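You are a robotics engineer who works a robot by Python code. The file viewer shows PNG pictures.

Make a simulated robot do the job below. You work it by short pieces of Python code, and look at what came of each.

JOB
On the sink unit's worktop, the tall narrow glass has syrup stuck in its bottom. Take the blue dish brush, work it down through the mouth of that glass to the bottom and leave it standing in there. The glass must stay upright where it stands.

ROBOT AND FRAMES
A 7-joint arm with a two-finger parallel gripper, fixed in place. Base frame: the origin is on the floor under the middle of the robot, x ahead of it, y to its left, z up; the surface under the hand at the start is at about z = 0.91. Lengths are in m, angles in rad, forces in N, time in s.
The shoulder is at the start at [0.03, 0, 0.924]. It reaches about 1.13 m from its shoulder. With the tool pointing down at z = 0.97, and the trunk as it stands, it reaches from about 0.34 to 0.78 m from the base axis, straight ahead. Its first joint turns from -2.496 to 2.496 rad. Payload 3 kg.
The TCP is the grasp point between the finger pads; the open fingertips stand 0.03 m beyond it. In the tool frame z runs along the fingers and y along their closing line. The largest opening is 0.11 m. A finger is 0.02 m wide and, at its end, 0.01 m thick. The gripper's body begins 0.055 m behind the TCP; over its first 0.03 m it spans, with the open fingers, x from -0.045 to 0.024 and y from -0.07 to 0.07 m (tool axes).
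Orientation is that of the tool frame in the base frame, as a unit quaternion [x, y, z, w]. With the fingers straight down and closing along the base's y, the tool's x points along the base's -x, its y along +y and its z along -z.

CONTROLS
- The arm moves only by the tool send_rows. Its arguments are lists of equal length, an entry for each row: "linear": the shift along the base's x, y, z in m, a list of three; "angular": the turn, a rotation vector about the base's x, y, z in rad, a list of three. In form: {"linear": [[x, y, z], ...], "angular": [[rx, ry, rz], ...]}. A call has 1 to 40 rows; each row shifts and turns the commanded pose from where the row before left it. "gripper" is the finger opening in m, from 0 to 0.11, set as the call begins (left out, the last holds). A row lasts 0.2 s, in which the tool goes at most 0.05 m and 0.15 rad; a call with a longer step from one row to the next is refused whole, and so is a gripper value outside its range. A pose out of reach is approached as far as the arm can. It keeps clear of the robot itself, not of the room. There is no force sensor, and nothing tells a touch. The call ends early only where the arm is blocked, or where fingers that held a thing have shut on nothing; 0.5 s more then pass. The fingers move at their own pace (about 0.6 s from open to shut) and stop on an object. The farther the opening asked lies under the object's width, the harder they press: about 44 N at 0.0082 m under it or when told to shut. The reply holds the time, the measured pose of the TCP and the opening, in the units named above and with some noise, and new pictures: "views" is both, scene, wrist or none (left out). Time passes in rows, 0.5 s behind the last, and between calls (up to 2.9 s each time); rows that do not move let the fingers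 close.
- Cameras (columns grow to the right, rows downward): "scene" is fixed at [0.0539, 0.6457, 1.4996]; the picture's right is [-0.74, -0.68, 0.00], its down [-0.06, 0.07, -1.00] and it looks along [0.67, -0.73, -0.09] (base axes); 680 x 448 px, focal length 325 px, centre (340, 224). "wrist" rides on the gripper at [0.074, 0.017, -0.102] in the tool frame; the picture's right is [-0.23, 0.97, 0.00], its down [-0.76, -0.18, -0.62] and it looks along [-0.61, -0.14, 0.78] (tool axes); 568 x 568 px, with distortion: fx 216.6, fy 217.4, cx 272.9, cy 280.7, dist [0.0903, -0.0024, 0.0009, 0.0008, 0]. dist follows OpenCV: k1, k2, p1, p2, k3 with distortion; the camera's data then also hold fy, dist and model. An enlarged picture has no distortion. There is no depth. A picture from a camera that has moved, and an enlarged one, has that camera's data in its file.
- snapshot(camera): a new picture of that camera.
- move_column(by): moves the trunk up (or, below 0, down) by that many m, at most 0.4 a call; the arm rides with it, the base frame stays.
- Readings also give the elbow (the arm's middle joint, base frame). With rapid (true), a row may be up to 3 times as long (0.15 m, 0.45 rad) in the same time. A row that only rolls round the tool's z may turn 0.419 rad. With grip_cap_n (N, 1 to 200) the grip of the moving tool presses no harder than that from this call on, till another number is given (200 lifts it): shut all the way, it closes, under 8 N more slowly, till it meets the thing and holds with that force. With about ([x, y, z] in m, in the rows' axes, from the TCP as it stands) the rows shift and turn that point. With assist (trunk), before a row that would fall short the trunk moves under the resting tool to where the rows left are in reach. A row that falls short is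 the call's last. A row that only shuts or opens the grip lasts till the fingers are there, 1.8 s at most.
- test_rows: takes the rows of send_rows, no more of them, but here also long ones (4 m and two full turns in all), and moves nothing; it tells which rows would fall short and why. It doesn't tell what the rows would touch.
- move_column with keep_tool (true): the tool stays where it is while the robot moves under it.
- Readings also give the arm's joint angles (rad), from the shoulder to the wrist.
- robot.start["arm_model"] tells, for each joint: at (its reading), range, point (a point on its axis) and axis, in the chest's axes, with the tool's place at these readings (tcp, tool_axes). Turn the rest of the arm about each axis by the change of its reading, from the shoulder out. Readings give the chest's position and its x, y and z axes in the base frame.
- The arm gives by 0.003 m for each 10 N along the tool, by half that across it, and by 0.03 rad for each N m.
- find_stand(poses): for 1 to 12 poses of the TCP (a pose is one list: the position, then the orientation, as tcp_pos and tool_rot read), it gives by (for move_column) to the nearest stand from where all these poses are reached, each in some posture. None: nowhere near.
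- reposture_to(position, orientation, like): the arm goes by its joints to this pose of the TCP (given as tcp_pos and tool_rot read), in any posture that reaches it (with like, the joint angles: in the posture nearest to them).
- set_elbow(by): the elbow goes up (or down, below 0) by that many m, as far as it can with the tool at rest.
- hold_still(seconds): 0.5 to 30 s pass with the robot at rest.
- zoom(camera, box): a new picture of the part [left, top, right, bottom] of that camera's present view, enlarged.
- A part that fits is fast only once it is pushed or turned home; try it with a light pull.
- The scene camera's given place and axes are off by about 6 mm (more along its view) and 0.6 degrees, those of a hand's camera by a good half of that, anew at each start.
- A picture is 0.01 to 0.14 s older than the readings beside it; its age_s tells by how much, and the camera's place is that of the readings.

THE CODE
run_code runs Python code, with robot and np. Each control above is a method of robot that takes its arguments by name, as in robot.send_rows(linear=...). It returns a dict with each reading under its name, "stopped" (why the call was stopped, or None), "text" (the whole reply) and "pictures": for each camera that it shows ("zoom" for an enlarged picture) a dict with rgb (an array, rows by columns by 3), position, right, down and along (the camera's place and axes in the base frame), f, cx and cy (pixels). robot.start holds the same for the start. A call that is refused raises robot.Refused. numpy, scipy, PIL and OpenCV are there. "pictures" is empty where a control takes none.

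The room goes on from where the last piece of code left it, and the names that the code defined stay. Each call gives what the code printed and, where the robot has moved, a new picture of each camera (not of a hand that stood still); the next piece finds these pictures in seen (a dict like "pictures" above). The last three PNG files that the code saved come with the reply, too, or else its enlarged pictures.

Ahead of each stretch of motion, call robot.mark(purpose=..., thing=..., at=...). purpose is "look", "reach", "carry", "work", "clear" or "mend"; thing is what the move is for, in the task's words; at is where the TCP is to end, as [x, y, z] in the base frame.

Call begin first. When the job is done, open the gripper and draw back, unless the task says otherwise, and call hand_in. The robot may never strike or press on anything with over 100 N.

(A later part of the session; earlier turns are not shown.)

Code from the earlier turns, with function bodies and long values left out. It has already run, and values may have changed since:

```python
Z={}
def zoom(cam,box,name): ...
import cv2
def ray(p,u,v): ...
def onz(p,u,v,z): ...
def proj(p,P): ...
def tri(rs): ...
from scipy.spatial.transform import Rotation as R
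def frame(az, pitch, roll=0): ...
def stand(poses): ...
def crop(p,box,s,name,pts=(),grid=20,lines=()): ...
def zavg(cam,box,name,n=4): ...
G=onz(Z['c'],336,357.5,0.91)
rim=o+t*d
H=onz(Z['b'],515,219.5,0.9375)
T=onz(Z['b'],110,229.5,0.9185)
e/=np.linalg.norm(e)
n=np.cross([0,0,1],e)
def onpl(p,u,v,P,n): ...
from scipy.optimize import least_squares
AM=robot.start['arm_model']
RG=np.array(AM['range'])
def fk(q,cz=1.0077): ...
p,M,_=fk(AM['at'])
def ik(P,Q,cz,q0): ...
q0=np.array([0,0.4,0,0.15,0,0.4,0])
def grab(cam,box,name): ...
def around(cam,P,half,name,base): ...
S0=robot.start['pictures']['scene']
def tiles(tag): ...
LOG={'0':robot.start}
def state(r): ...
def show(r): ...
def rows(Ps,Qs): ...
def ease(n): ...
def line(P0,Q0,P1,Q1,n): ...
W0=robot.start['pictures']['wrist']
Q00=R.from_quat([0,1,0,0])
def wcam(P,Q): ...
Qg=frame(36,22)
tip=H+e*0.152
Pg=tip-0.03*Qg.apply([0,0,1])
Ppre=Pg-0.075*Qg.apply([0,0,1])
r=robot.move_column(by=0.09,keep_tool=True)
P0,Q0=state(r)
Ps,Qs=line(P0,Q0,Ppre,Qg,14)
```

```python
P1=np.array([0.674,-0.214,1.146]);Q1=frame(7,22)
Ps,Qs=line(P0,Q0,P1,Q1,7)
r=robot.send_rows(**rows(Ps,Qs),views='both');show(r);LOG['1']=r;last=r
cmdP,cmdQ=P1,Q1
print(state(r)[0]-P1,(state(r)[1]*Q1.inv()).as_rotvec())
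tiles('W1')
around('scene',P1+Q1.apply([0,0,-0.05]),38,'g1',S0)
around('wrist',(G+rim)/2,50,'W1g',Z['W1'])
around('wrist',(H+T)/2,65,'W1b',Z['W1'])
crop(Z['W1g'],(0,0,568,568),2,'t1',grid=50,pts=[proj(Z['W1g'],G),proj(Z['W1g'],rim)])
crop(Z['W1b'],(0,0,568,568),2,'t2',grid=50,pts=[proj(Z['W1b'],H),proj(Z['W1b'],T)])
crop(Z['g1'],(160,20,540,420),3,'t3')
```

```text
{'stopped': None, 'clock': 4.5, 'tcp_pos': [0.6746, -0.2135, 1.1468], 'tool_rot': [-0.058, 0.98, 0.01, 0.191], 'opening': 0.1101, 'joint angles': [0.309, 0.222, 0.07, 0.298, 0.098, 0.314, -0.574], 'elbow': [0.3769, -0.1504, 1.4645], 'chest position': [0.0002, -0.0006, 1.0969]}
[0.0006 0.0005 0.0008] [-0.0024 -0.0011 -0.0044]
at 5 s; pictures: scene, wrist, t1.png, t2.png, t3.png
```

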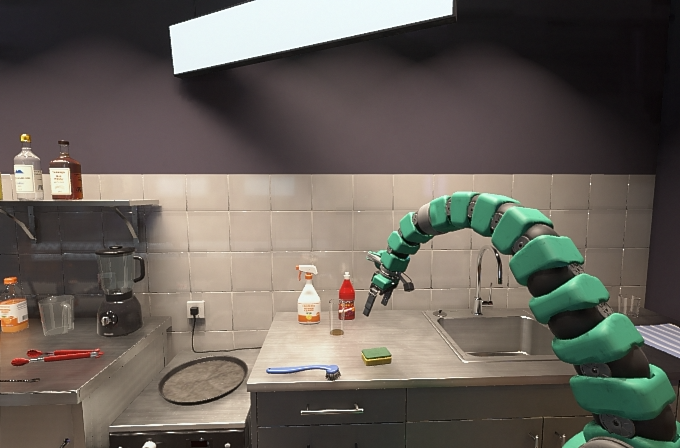

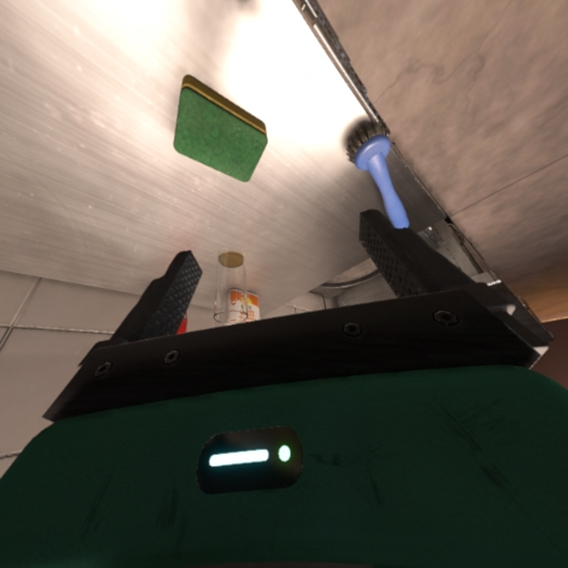

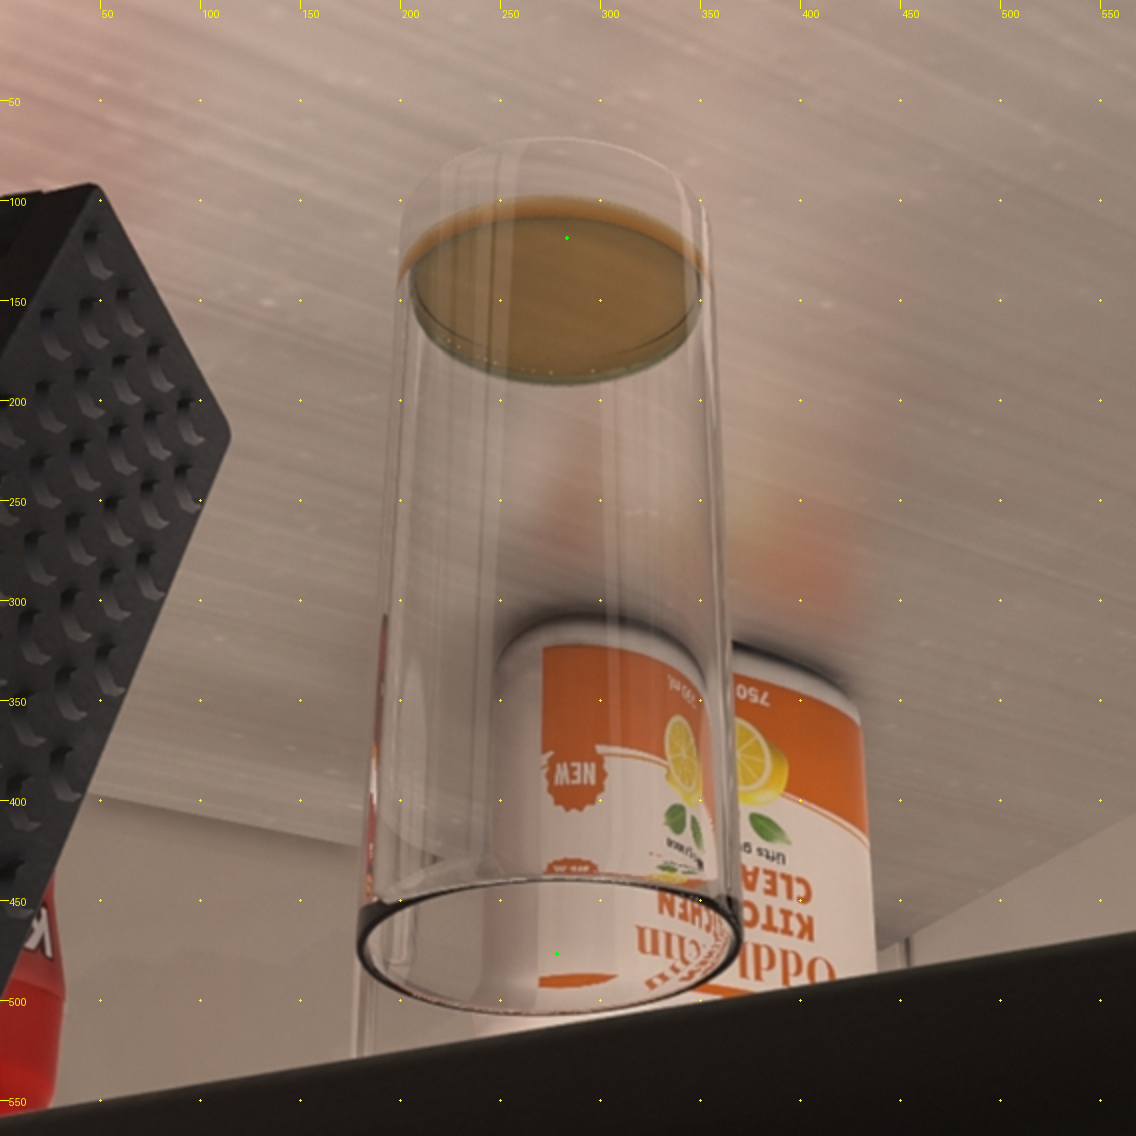

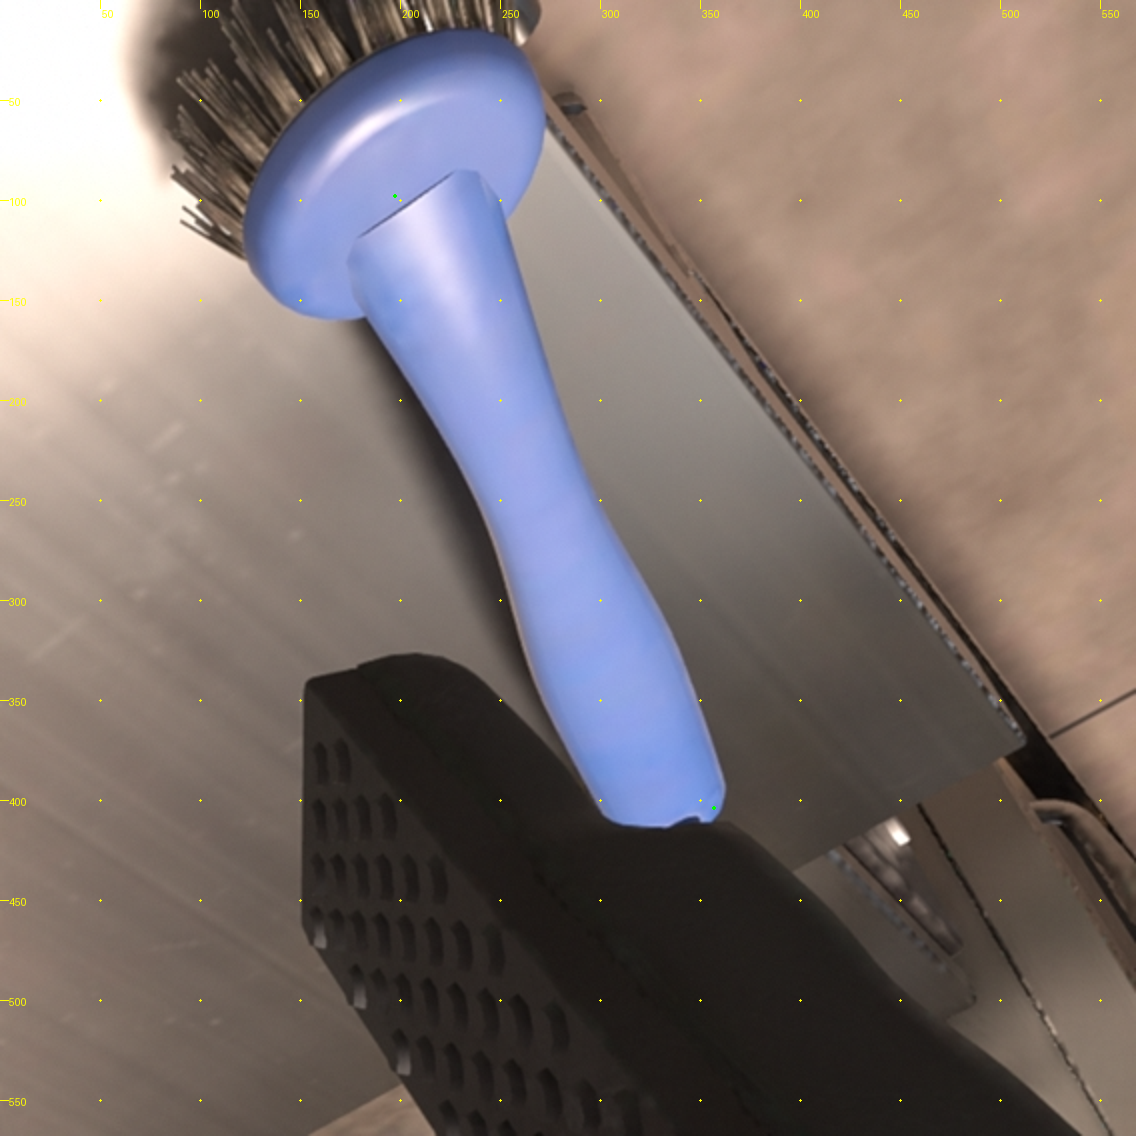

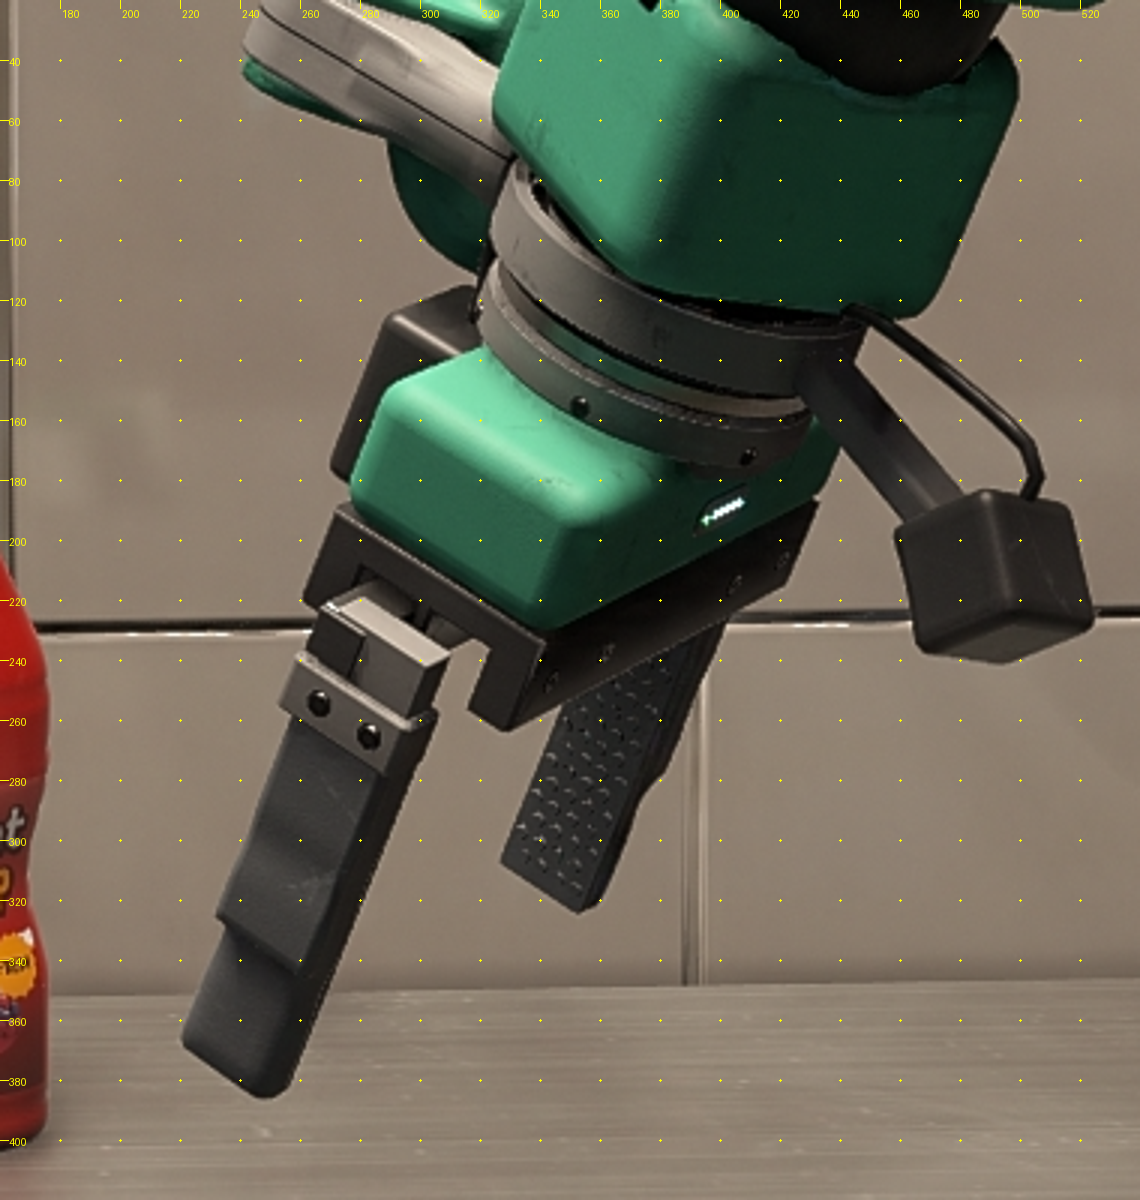

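```python
around('wrist',H-[0,0,0.008],47,'W1h',Z['W1'])
around('wrist',[0.71,-0.26,0.93],65,'W1s',Z['W1'])
print('rim',tri([ray(Z['c'],335.4,136.3),ray(Z['W1g'],274.7,470.5)]))
print('syrup',tri([ray(Z['c'],336,332),ray(Z['W1g'],278,150)]))
print('hole',tri([ray(Z['b'],112.5,216),ray(Z['W1b'],343,414)]))
print('head',tri([ray(Z['b'],515,219.5),ray(Z['W1b'],197,87),ray(Z['w1'],255,244)]))
def blue(p):
    a=p['rgb'].astype(float);return (a[...,2]-a[...,0]>18)
m=blue(Z['W1b'])
cl=[(120,210,248.5),(160,209,250),(200,207.5,249.5),(240,205,246),(280,202,239.5),(320,198.5,231.5),(360,194,224),(400,191.5,220),(440,191.3,220.3),(475,193.7,225)]
vs=np.arange(165,400,2);cs=[];ws=[]
for v in vs:
    xs=np.where(m[v])[0];cs.append((xs.min()+xs.max()+1)/2);ws.append(xs.max()-xs.min()+1)
CL=[]
for u,a,b in cl:
    res=[tri([ray(Z['b'],u,(a+b)/2),ray(Z['W1b'],c,v+.5)]) for c,v in zip(cs,vs)]
    i=np.argmin([x[1][0] for x in res]);P=res[i][0];CL.append(P)
    print(u,vs[i],P,round(res[i][1][0],4),'s',round((P-H)@e,4),'n',round((P-H)@n,4),'w~',round(ws[i]*0.9/Z['W1b']['f']*((P-Z['W1b']['position'])@Z['W1b']['along']),4))
crop(Z['W1h'],(0,0,568,568),2,'t1',grid=50)
```

```text
rim (array([ 0.9554, -0.3148,  1.0569]), [np.float64(0.0011173135208052923), np.float64(0.0011173135208050354)])
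syrup (array([ 0.9548, -0.3152,  0.9253]), [np.float64(0.0011496851246327671), np.float64(0.0011496851246326856)])
hole (array([0.9271, 0.0432, 0.921 ]), [np.float64(0.001083703718143947), np.float64(0.00108370371814383)])
head (array([ 0.7502, -0.0761,  0.937 ]), [np.float64(0.0014298390090152044), np.float64(0.0014414799559816331), np.float64(0.0001287179586696693)])
120 399 [0.9256 0.0397 0.9129] 0.0011 s 0.2089 n -0.0086 w~ 0.027
160 381 [0.9073 0.0283 0.9162] 0.0001 s 0.1874 n -0.007 w~ 0.0287
200 357 [0.8891 0.0163 0.9186] 0.0001 s 0.1656 n -0.006 w~ 0.0291
240 335 [0.8709 0.0048 0.9226] 0.0002 s 0.144 n -0.0046 w~ 0.0279
280 311 [ 0.8526 -0.0069  0.9272] 0.0001 s 0.1225 n -0.0033 w~ 0.0249
320 287 [ 0.835  -0.0186  0.9321] 0.0001 s 0.1012 n -0.0024 w~ 0.0218
360 261 [ 0.8176 -0.0306  0.9369] 0.0 s 0.0802 n -0.0019 w~ 0.0189
400 229 [ 0.8005 -0.0426  0.94  ] 0.0002 s 0.0592 n -0.0016 w~ 0.019
440 193 [ 0.7836 -0.0544  0.9417] 0.0001 s 0.0386 n -0.0011 w~ 0.0207
475 165 [ 0.7695 -0.0638  0.9428] 0.0019 s 0.0218 n -0.0005 w~ 0.0226
at 5 s; pictures: t1.png
```

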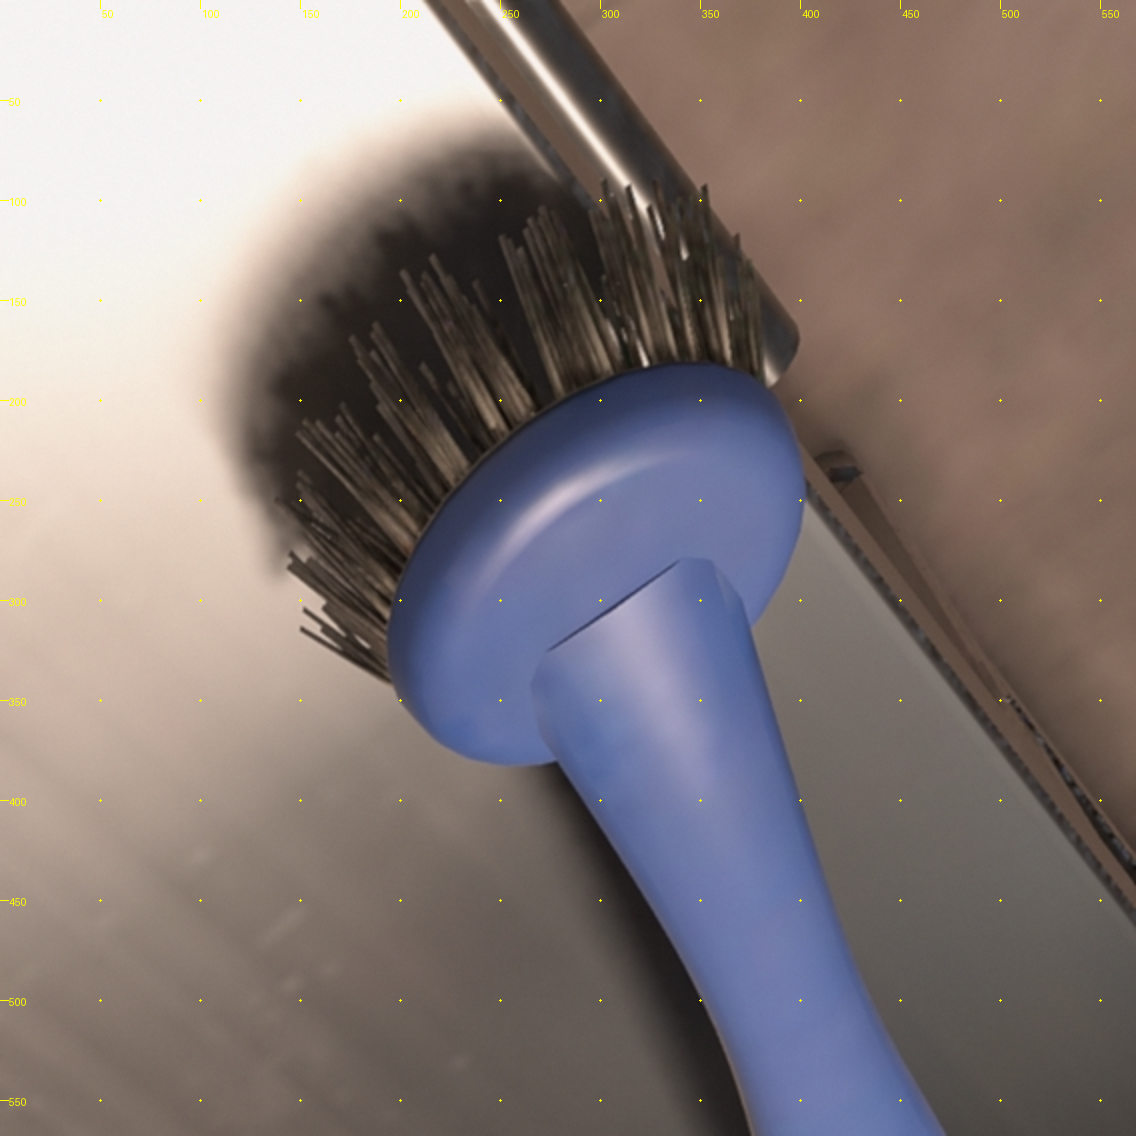

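```python
H=np.array([0.7510,-0.0763,0.937]);az=np.radians(34.0);e=np.array([np.cos(az),np.sin(az),0]);n=np.cross([0,0,1],e)
Qg=frame(34,21);tip=H+e*0.154;tip[2]=0.915;Pg=tip-0.03*Qg.apply([0,0,1])
Ppre=Pg-0.06*Qg.apply([0,0,1])
Ps,Qs=line(cmdP,cmdQ,Ppre,Qg,10)
t=robot.test_rows(**rows(Ps+[Pg],Qs+[Qg]))['text'];print(t,Pg)
if t.startswith('every'):
    robot.mark(purpose='reach',thing='blue dish brush',at=Pg.tolist())
    r=robot.send_rows(**rows(Ps,Qs),gripper=0.055,views='both');show(r);LOG['2']=r;last=r
    cmdP,cmdQ=Ppre,Qg
    print(state(r)[0]-cmdP,(state(r)[1]*cmdQ.inv()).as_rotvec())
    tiles('W2')
    around('scene',cmdP+cmdQ.apply([0,0,-0.03]),38,'g2',S0)
    around('wrist',tip,90,'W2b',Z['W2'])
    crop(Z['W2b'],(0,0,568,568),2,'t2',grid=50,pts=[proj(Z['W2b'],P) for P in CL+[[0.9271,0.0432,0.921]]])
    crop(Z['g2'],(160,20,540,420),3,'t3')
```

```text
every row is in reach [0.8698 0.0038 0.943 ]
{'stopped': None, 'clock': 7.0, 'tcp_pos': [0.8528, -0.0105, 1.001], 'tool_rot': [-0.287, 0.941, 0.05, 0.172], 'opening': 0.0545, 'joint angles': [0.079, 0.466, 0.007, 0.038, 0.227, 0.436, -0.71], 'elbow': [0.5434, -0.0465, 1.2643], 'chest position': [0.0005, -0.0006, 1.0969]}
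[ 0.0009 -0.0023  0.002 ] [-0.0074  0.0027 -0.0022]
at 7 s; pictures: scene, wrist, t2.png, t3.png
```

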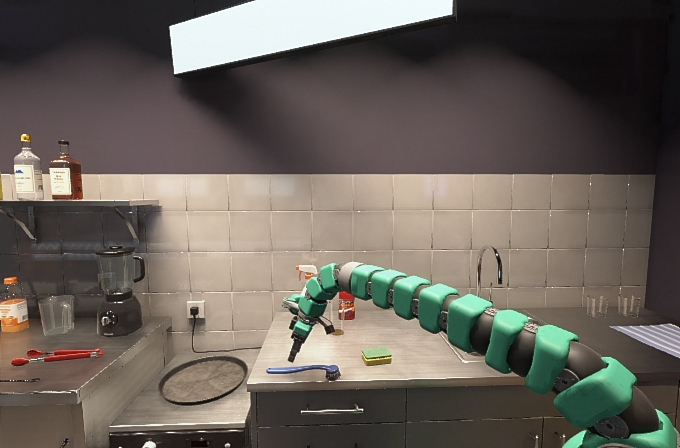

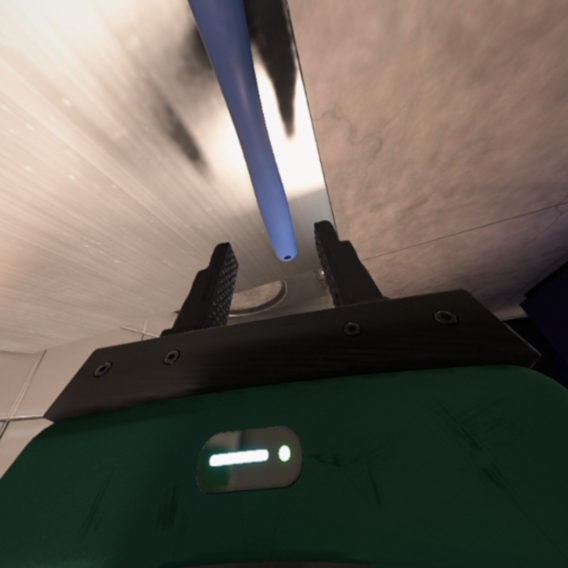

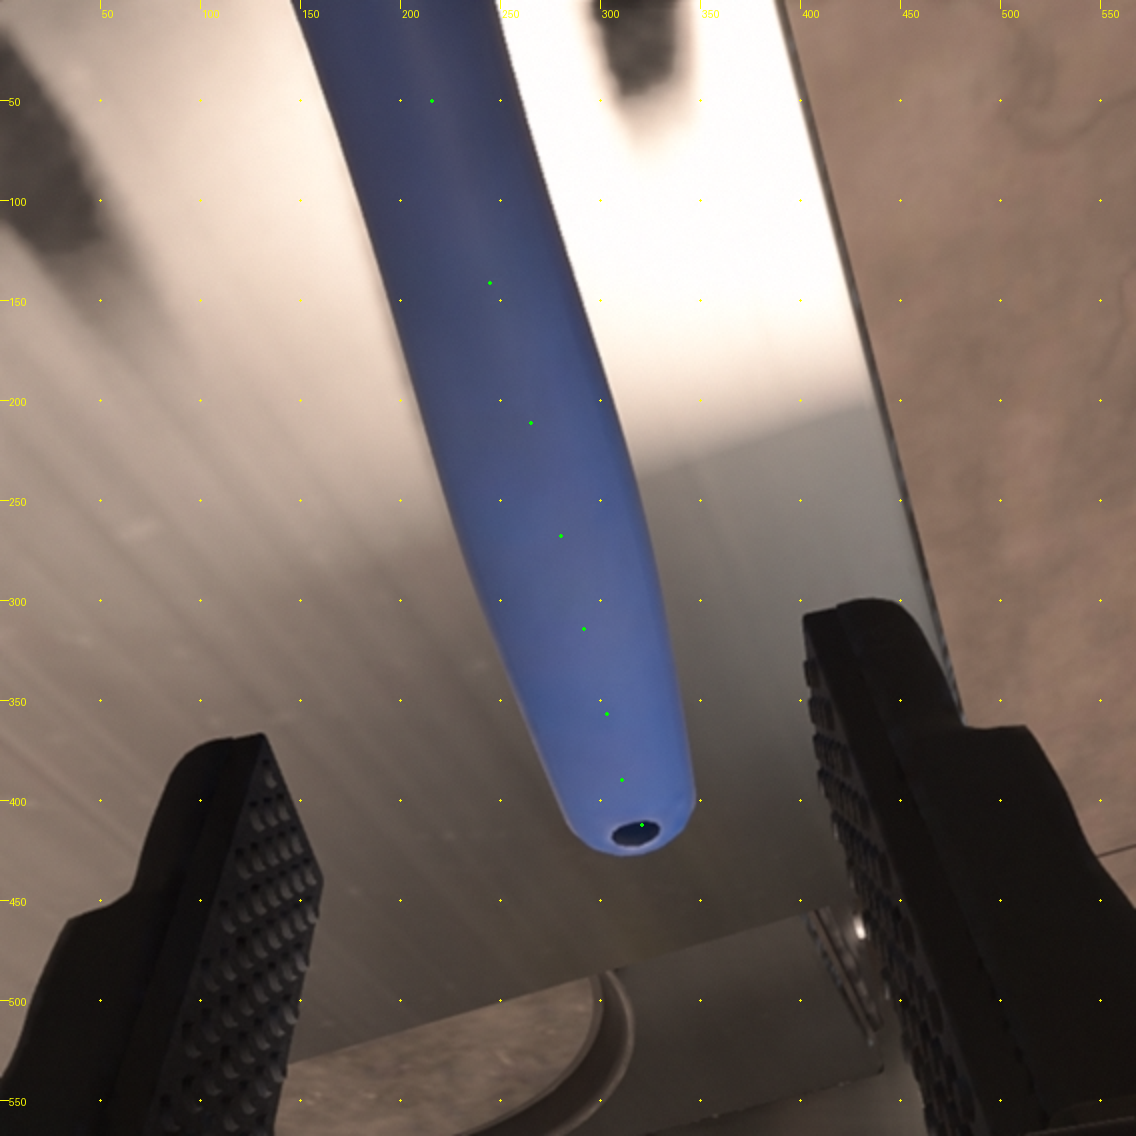

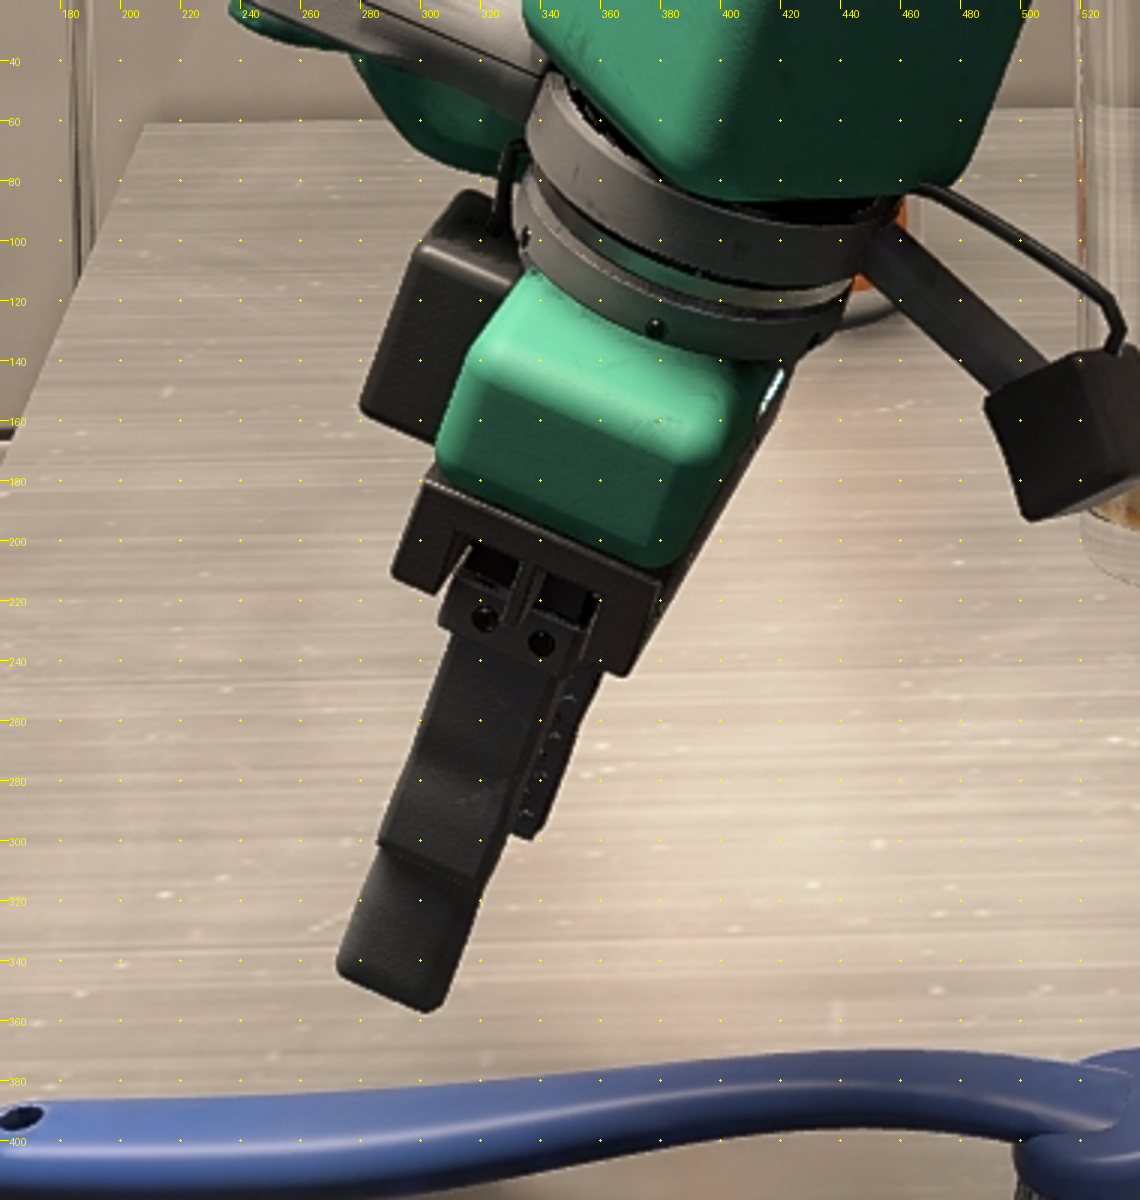

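```python
def camR(p): 
    return R.from_matrix(np.array([p['right'],p['down'],p['along']]).T)
for k in '012':
    P,Q=state(LOG[k])
    for c in (LOG[k]['pictures']['wrist'],Z['W'+k],Z['W'+k+'_00'],Z['W'+k+'_21']):
        print(k,c['position'],Q.inv().apply(c['position']-P),(Q.inv()*camR(c)).as_rotvec())
print(seen['wrist']['position'])
r=robot.snapshot(camera='wrist');print(r.keys())
def tp(k,x):
    P,Q=state(LOG[k]);return P+Q.apply(x)
for k in '012':
    w=LOG[k]['opening']/2
    print(k,[proj(Z['g'+k],tp(k,[a,-w,0.03])).round(1) for a in (-0.01,0.01)])
print([proj(Z['W2b'],tp('2',[a,b,0.03])).round(1) for a in (-0.01,0.01) for b in (-0.02725,0.02725)])
print([proj(Z['W1g'],tp('1',[a,-0.055,0.03])).round(1) for a in (-0.01,0.01)],[proj(Z['W1b'],tp('1',[a,0.055,0.03])).round(1) for a in (-0.01,0.01)])
crop(Z['W1s'],(0,0,568,568),1.8,'t1',grid=50)
crop(Z['w2'],(100,130,430,430),3,'t2',grid=20)
crop(Z['s2'],(160,140,430,320),4,'t3',grid=20)
```

```text
0 [ 0.4887 -0.3338  1.2938] [ 0.0728  0.0162 -0.1015] [-0.4753 -0.6028  1.7233]
0 [ 0.4887 -0.3338  1.2938] [ 0.0728  0.0162 -0.1015] [-0.4753 -0.6028  1.7233]
0 [ 0.4887 -0.3338  1.2938] [ 0.0728  0.0162 -0.1015] [-0.4753 -0.6028  1.7233]
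0 [ 0.4887 -0.3338  1.2938] [ 0.0728  0.0162 -0.1015] [-0.4753 -0.6028  1.7233]
1 [ 0.5666 -0.2087  1.2107] [ 0.0749  0.0173 -0.0993] [-0.4758 -0.6032  1.7218]
1 [ 0.5666 -0.2087  1.2107] [ 0.0749  0.0173 -0.0993] [-0.4758 -0.6032  1.7218]
1 [ 0.5666 -0.2087  1.2107] [ 0.0749  0.0173 -0.0993] [-0.4758 -0.6032  1.7218]
1 [ 0.5666 -0.2087  1.2107] [ 0.0749  0.0173 -0.0993] [-0.4758 -0.6032  1.7218]
2 [ 0.7567 -0.0547  1.0692] [ 0.0737  0.0166 -0.1007] [-0.4781 -0.6036  1.7248]
2 [ 0.7567 -0.0547  1.0692] [ 0.0737  0.0166 -0.1007] [-0.4781 -0.6036  1.7248]
2 [ 0.7567 -0.0547  1.0692] [ 0.0737  0.0166 -0.1007] [-0.4781 -0.6036  1.7248]
2 [ 0.7567 -0.0547  1.0692] [ 0.0737  0.0166 -0.1007] [-0.4781 -0.6036  1.7248]
[ 0.7567 -0.0547  1.0692]
dict_keys(['stopped', 'text', 'taken', 'pictures'])
0 [array([362.2, 332.9]), array([393.5, 339.7])]
1 [array([323. , 304.2]), array([350.5, 322.6])]
2 [array([304.1, 284.5]), array([335.7, 298.6])]
[array([169. , 446.7]), array([407.2, 399.8]), array([138.9, 371.2]), array([396.2, 316. ])]
[array([126.7, 241.9]), array([ 58.3, 114.4])] [array([142.7, 493.9]), array([143.5, 368.9])]
at 7 s; pictures: t1.png, t2.png, t3.png
```

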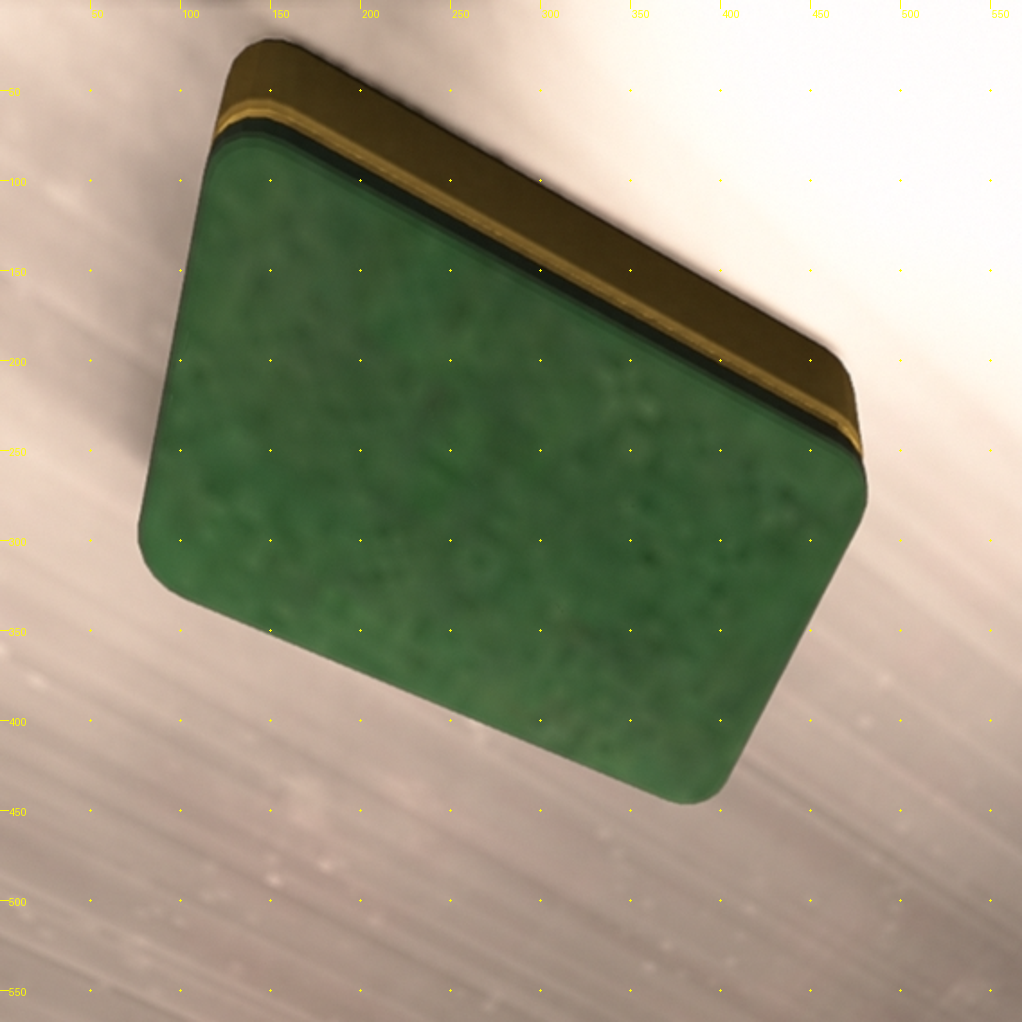

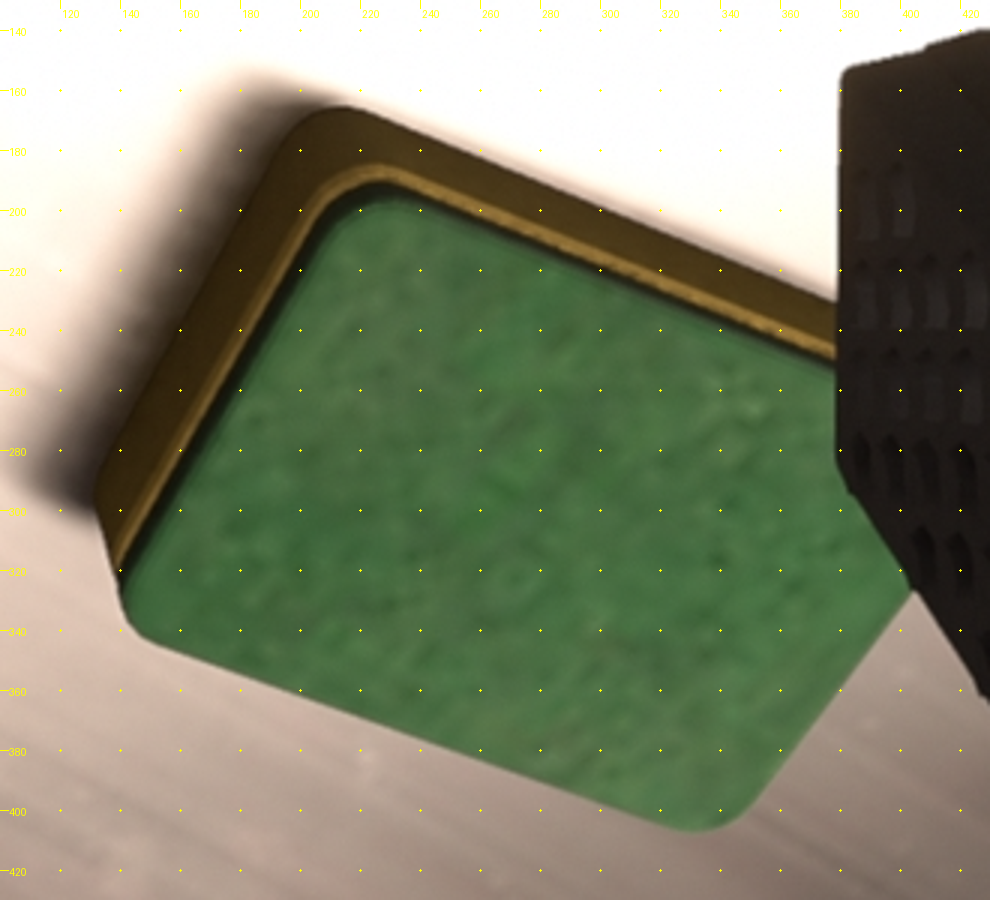

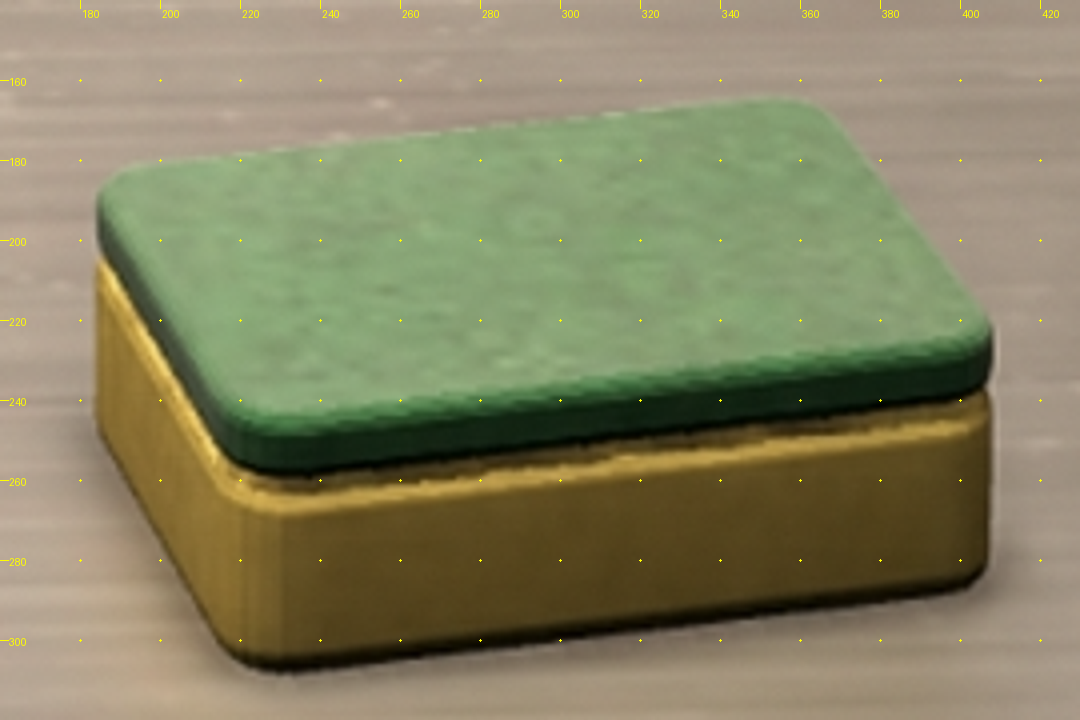

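```python
from scipy.ndimage import gaussian_filter
from scipy.sparse import lil_matrix
grab('scene',[245,312,360,388],'sT1');grab('scene',[335,312,450,388],'sT2')
RES=0.0006
gx=np.arange(0.55,1.25,RES);gy=np.arange(-0.65,0.15,RES);GX,GY=np.meshgrid(gx,gy)
ZT=0.908
ontable=((GX-0.68)-(GY+0.12))*0.7071>0.012
ontable&=((GX-0.68)-(GY+0.12))*0.7071<0.56
ontable&=((GX+GY)*0.7071<0.72)&((GX+GY)*0.7071>0.02)
def ortho(name):
    p=Z[name];P=np.stack([GX.ravel(),GY.ravel(),np.full(GX.size,ZT)],1);uv=(proj(p,P)-0.5).reshape(*GX.shape,2).astype('float32')
    rgb=cv2.remap(p['rgb'].astype('float32'),uv[...,0],uv[...,1],cv2.INTER_LINEAR,borderValue=0)
    g=rgb.mean(2);ok=(g>75)&(g<245)&(rgb[...,0]>rgb[...,1])&(rgb[...,1]>rgb[...,2]-2)&(rgb[...,2]>0.6*rgb[...,0])&ontable&(((P-p['position'])@p['along']).reshape(GX.shape)>0.02)
    ok=cv2.erode(ok.astype('uint8'),np.ones((15,15)))>0
    l=np.log(g+5);hp=cv2.GaussianBlur(l,(0,0),1.3)-cv2.GaussianBlur(l,(0,0),4)
    k=np.eye(25,dtype='float32')/25;hp=hp-0.8*cv2.filter2D(hp,-1,k)
    return (hp*ok).astype('float32'),ok
O={}
def match(a,b,hw=45,sr=16,thr=0.5):
    for x in (a,b):
        if x not in O:O[x]=ortho(x)
    A,ma=O[a];B,mb=O[b];out=[]
    for i in range(hw+sr,A.shape[0]-hw-sr,45):
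        for j in range(hw+sr,A.shape[1]-hw-sr,45):
            if ma[i-hw:i+hw,j-hw:j+hw].mean()<0.97 or mb[i-hw:i+hw,j-hw:j+hw].mean()<0.97: continue
            c=cv2.matchTemplate(B[i-hw-sr:i+hw+sr,j-hw-sr:j+hw+sr],A[i-hw:i+hw,j-hw:j+hw],cv2.TM_CCOEFF_NORMED)
            y,x=np.unravel_index(c.argmax(),c.shape)
            if c.max()<thr or min(x,y)<1 or max(x,y)>2*sr-1: continue
            gr=np.array([c[y,x+1]-c[y,x-1],c[y+1,x]-c[y-1,x]])/2;xy=(c[y+1,x+1]+c[y-1,x-1]-c[y+1,x-1]-c[y-1,x+1])/4
            Hs=np.array([[c[y,x+1]+c[y,x-1]-2*c[y,x],xy],[xy,c[y+1,x]+c[y-1,x]-2*c[y,x]]]);dd=np.clip(-np.linalg.solve(Hs,gr),-1,1)
            Pa=np.array([gx[j],gy[i],ZT]);Pb=Pa+np.array([x-sr+dd[0],y-sr+dd[1],0])*RES
            out.append((a,proj(Z[a],Pa),b,proj(Z[b],Pb),Pa,Pb-Pa,c.max()))
    return out
MT=[]
w0=['W0_01','W0_11','w2'];w1=['W1_00','W1_01','W1_10','W1_11','W1s','W1g','W1b'];w2=['W2_00','W2_01','W2_11'];sc=['b','c','s2']
for A,B in [(w1,sc),(w0,sc),(w2,sc),(w0,w1),(w1,w2)]:
    for a in A:
        for b in B:
            m=match(a,b)
            if m: MT+=m;print(a,b,len(m),np.mean([x[4] for x in m],0),np.median([x[5] for x in m],0),np.std([x[5] for x in m],0),round(float(np.mean([x[6] for x in m])),2))
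```

```text
W1_00 s2 14 [ 0.7293 -0.4205  0.908 ] [ 0.0019 -0.0007  0.    ] [0.0001 0.0002 0.    ] 0.89
W1_01 c 28 [ 0.8826 -0.4659  0.908 ] [0.0018 0.0001 0.    ] [0.0004 0.0005 0.    ] 0.86
W1_01 s2 32 [ 0.8262 -0.4506  0.908 ] [ 0.0017 -0.0004  0.    ] [0.0001 0.0003 0.    ] 0.92
W1_10 b 4 [ 0.8161 -0.1949  0.908 ] [ 0.0022 -0.      0.    ] [0.     0.0001 0.    ] 0.84
W1_11 b 60 [ 0.9399 -0.1764  0.908 ] [0.0024 0.0004 0.    ] [0.0003 0.0004 0.    ] 0.81
W1_11 c 36 [ 0.9886 -0.2519  0.908 ] [0.0021 0.0001 0.    ] [0.0002 0.0003 0.    ] 0.75
W1_11 s2 8 [ 0.86   -0.3096  0.908 ] [ 0.0018 -0.0005  0.    ] [0.0001 0.0001 0.    ] 0.91
W1g b 1 [ 0.9376 -0.2624  0.908 ] [ 0.0023 -0.0002  0.    ] [0. 0. 0.] 0.59
W1g c 5 [ 1.0294 -0.2624  0.908 ] [0.0021 0.     0.    ] [0.0001 0.0004 0.    ] 0.66
W0_11 b 4 [ 0.8499 -0.2286  0.908 ] [ 0.0006 -0.0002  0.    ] [0.0001 0.     0.    ] 0.82
W0_11 c 15 [ 0.8404 -0.3794  0.908 ] [ 0.0002 -0.0004  0.    ] [0.0001 0.0001 0.    ] 0.89
W0_11 s2 52 [ 0.7834 -0.4327  0.908 ] [ 0.0001 -0.0006  0.    ] [0.0003 0.0002 0.    ] 0.9
w2 b 1 [ 0.8296 -0.2084  0.908 ] [ 0.0008 -0.0002  0.    ] [0. 0. 0.] 0.89
w2 s2 2 [ 0.8296 -0.2759  0.908 ] [ 0.0004 -0.0006  0.    ] [0. 0. 0.] 0.92
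W2_01 b 19 [ 1.0015 -0.1246  0.908 ] [-0.0017  0.0021  0.    ] [0.0008 0.0005 0.    ] 0.88
W2_01 c 3 [ 1.0546 -0.1814  0.908 ] [-0.0029  0.0029  0.    ] [0.0009 0.0006 0.    ] 0.8
W0_11 W1_00 19 [ 0.7387 -0.4116  0.908 ] [-0.0015  0.0001  0.    ] [0.0003 0.0001 0.    ] 0.91
W0_11 W1_01 33 [ 0.8198 -0.4686  0.908 ] [-0.0018 -0.0002  0.    ] [0.0001 0.0002 0.    ] 0.91
W0_11 W1_10 2 [ 0.8161 -0.2489  0.908 ] [-0.0015 -0.0001  0.    ] [0.     0.0001 0.    ] 0.88
W0_11 W1_11 11 [ 0.8394 -0.2649  0.908 ] [-0.0016 -0.0001  0.    ] [0.0001 0.0001 0.    ] 0.9
w2 W1_00 1 [ 0.7756 -0.3434  0.908 ] [-0.0015  0.      0.    ] [0. 0. 0.] 0.64
w2 W1_01 1 [ 0.8026 -0.3434  0.908 ] [-0.0015  0.      0.    ] [0. 0. 0.] 0.93
w2 W1_10 2 [ 0.8161 -0.2489  0.908 ] [-0.0015 -0.0001  0.    ] [0.     0.0001 0.    ] 0.9
w2 W1_11 6 [ 0.8251 -0.2669  0.908 ] [-0.0015 -0.      0.    ] [0.0001 0.0001 0.    ] 0.85
W1_11 W2_01 25 [ 1.0305 -0.1436  0.908 ] [ 0.0051 -0.0014  0.    ] [0.0015 0.0013 0.    ] 0.73
at 7 s; pictures: 064_zoom.png, 065_zoom.png
```

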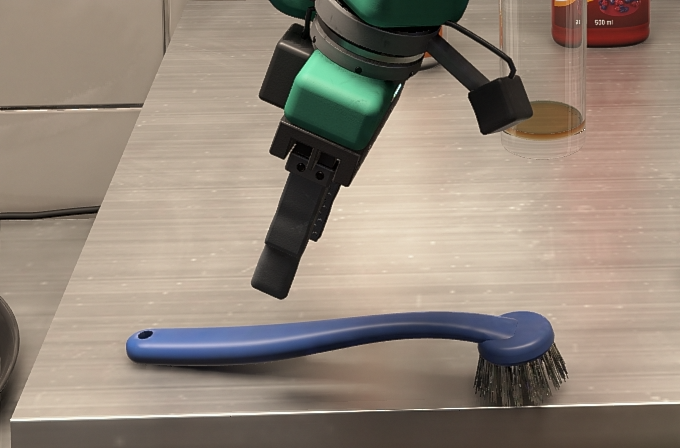

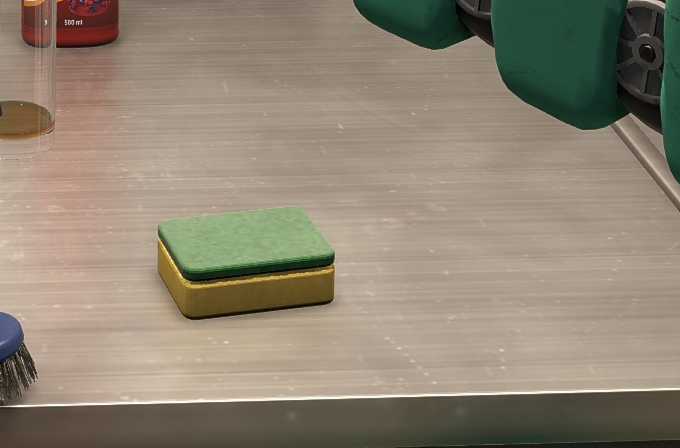

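```python
MOFF=np.array([0.0738,0.0168,-0.1010]);MROT=R.from_rotvec([-0.4764,-0.6032,1.7233])
def toolnom(k):
    c=Z['W'+k];Q=camR(c)*MROT.inv();return c['position']-Q.apply(MOFF),Q
IMGPOSE={'w1':'0','w2':'0'}
def posekey(nm):
    if nm in IMGPOSE:return IMGPOSE[nm]
    return nm[1] if nm[0] in 'Wgh' else None
def iswrist(nm): return nm[0] in 'Ww'
TO=[('g0','S-',266,244.7),('g0','S+',284.3,248),('g0','F1',319.3,133.7),('g0','F2',378,134.3),('g0','R1',337.3,217),('g0','R2',355,210.7),('g0','R3',396.3,195.7),('g0','R4',412.3,190),('g0','L',374,163),('g0','T--',364,333.7),('g0','T+-',394.7,339.7),
('g1','S-',266.3,254),('g1','S+',283,265.3),('g1','F1',353.7,155.7),('g1','F2',409.3,172),('g1','R1',343.7,247.7),('g1','R2',362.3,237.3),('g1','R3',405,215),('g1','R4',421,206.7),('g1','L',395.3,193.3),('g1','T--',326.3,307.3),('g1','T+-',353,325),
('g2','S-',321.7,226.3),('g2','S+',340.3,234.3),('g2','F1',378.7,129.3),('g2','F2',431.7,133.3),('g2','T+-',337.7,300.3),
('W1','R1',446,317.5),('W1','R2',352,329.5),('W1','R3',171.5,357),('W1','R4',102,369.5),('W1','L',284.7,453.3),
('W1g','T+-',47.5,90),('W1g','T--',116.5,217),('W1b','T++',152.5,338),('W1b','T-+',150.5,463),('W2b','T+-',132,366),('W2b','T--',162,441),('W2b','T++',401,307)]
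WO=[('c','rim',335.4,136.3),('W1g','rim',274.7,473),('c','syr',336,332),('W1g','syr',278,152),('b','hole',112.5,216),('W1b','hole',343,414),('W2b','hole',318,416.5),('b','head',515,219.5),('W1b','head',197,89),('w1','head',255,245)]
W_init={'rim':[0.955,-0.315,1.057],'syr':[0.955,-0.315,0.925],'hole':[0.927,0.043,0.921],'head':[0.75,-0.076,0.937]}
T_init={'F1':[0.013,0.03,-0.11],'F2':[0.03,0,-0.11],'L':[0.024,0.008,-0.09],'Ra':[0.024,0.05,-0.06],'Rb':[0.024,0.028,-0.06],'S':[0.006,0.018,-0.045],'T':[0.01,0,0.03]}
def BA(verbose=True):
    keys=sorted(LOG);wn=list(W_init);tn=list(T_init)
    x0=np.r_[np.zeros(12),0.908,np.zeros(6*len(keys)),np.ravel([W_init[k] for k in wn]),np.ravel([T_init[k] for k in tn])]
    NOM={k:toolnom(k) for k in keys};SR=camR(S0)
    def unpack(x):
        i=13;poses={}
        for k in keys:
            P,Q=NOM[k];poses[k]=(P+x[i:i+3],R.from_rotvec(x[i+3:i+6])*Q);i+=6
        Wp={k:x[i+3*j:i+3*j+3] for j,k in enumerate(wn)};i+=3*len(wn)
        Tp={k:x[i+3*j:i+3*j+3] for j,k in enumerate(tn)}
        base={'s':(S0['position']+x[:3],(R.from_rotvec(x[3:6])*SR).as_matrix())}
        for k in keys:
            P,Q=poses[k];base[k]=(P+Q.apply(MOFF+x[6:9]),(Q*R.from_rotvec(x[9:12])*MROT).as_matrix())
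        def cam(nm):
            p,M=base[posekey(nm)] if iswrist(nm) else base['s']
            c=dict(Z[nm]);c['position']=p;c['right'],c['down'],c['along']=M.T;return c
        return poses,Wp,Tp,cam
    groups={}
    for m in MT: groups.setdefault((m[0],m[2]),[]).append(np.r_[m[1],m[3]])
    groups={k:np.array(v) for k,v in groups.items()}
    def plane(c,uv,z):
        d=c['along']+np.outer((uv[:,0]-c['cx'])/c['f'],c['right'])+np.outer((uv[:,1]-c['cy'])/c['f'],c['down'])
        return (c['position']+d*((z-c['position'][2])/d[:,2])[:,None])[:,:2]
    def f(x,dbg=False):
        poses,Wp,Tp,cam=unpack(x);r=[x[:3]/0.006,x[3:6]/0.008,x[6:9]/0.0035,x[9:12]/0.005]
        for j,k in enumerate(keys): r+=[x[13+6*j:16+6*j]/0.0007,x[16+6*j:19+6*j]/0.0015]
        r+=[(Tp['T']-[0.01,0,0.03])/[0.0005,0.0005,0.001],(Tp['Ra']-Tp['Rb'])[[0,2]]/0.0001,[(Tp['Ra'][0]-0.0235)/0.001],(Wp['rim']-Wp['syr'])[:2]/0.0002]
        for nm,ft,u,v in TO:
            k=posekey(nm);w=LOG[k]['opening']/2;sg=lambda c:1 if c=='+' else -1
            if ft[0]=='S':t=Tp['S']*[sg(ft[1]),1,1]+[0,w,0]
            elif ft[0]=='T':t=(Tp['T']+[0,w,0])*[sg(ft[1]),sg(ft[2]),1]
            elif ft[0]=='R':t=Tp['Ra' if ft[1] in '14' else 'Rb']*[1,1 if ft[1] in '12' else -1,1]
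            else:t=Tp[ft]
            P,Q=poses[k];d=proj(cam(nm),P+Q.apply(t))-[u,v];r.append(d/(1.5 if iswrist(nm) else 0.6))
            if dbg and np.abs(d).max()>1.2:print(nm,ft,d.round(1))
        for nm,ft,u,v in WO:
            d=proj(cam(nm),Wp[ft])-[u,v];r.append(d/(2 if iswrist(nm) else 0.7))
            if dbg:print(nm,ft,d.round(1))
        mm=[]
        for (a,b),uv in groups.items():
            d=plane(cam(a),uv[:,:2],x[12])-plane(cam(b),uv[:,2:],x[12]);r.append(d.ravel()/0.0006);mm.append(d)
        if dbg:print('tex rms',np.vstack(mm).std(0))
        return np.concatenate(r)
    s=least_squares(f,x0,x_scale=0.001,loss='soft_l1',f_scale=2);x=s.x
    sd=np.sqrt(np.diag(np.linalg.pinv(s.jac.T@s.jac)))
    if verbose:f(x,True)
    poses,Wp,Tp,cam=unpack(x)
    print('scene',x[:6],'\nwrist',x[6:12],'\ntable',x[12],sd[12]);print(x[13:13+6*len(keys)].reshape(-1,6));print(Wp);print(Tp);print('sd',sd[13+6*len(keys):][:12])
    return x,poses,Wp,Tp,cam
X,POS,WP,TP,CAM=BA()
```

```text
c rim [0.1 0.4]
W1g rim [0.4 1.8]
c syr [0.1 0.2]
W1g syr [-0.1  1.2]
b hole [0.1 0.1]
W1b hole [-1.2  0.3]
W2b hole [1.1 0.4]
b head [0.3 0.3]
W1b head [0.7 1.6]
w1 head [0.  0.4]
tex rms [0.0001 0.0001]
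scene [ 0.0011 -0.0005  0.0025  0.0028 -0.0007 -0.0003] 
wrist [-0.0023 -0.0011  0.0006 -0.007  -0.0008  0.001 ] 
table 0.9090061689687777 0.001132462388750111
[[-0.0001  0.0003 -0.0007 -0.0003  0.0005 -0.0001]
 [ 0.     -0.0005  0.0009  0.0008 -0.0004 -0.0007]
 [ 0.0001  0.0002 -0.0002 -0.0007  0.0002  0.0011]]
{'rim': array([ 0.9564, -0.314 ,  1.0584]), 'syr': array([ 0.9564, -0.314 ,  0.9267]), 'hole': array([0.9292, 0.044 , 0.9232]), 'head': array([ 0.7526, -0.0752,  0.9386])}
{'F1': array([ 0.0036,  0.0314, -0.1054]), 'F2': array([ 0.0294,  0.0129, -0.1059]), 'L': array([ 0.0245,  0.0068, -0.088 ]), 'Ra': array([ 0.0232,  0.0462, -0.0639]), 'Rb': array([ 0.0232,  0.0254, -0.0639]), 'S': array([ 0.0055,  0.0169, -0.0486]), 'T': array([0.0098, 0.0009, 0.0302])}
sd [0.0012 0.0009 0.0012 0.0012 0.0009 0.0013 0.001  0.0008 0.0012 0.0007
 0.0006 0.0012]
at 7 s; pictures: none, as the robot has not moved
```

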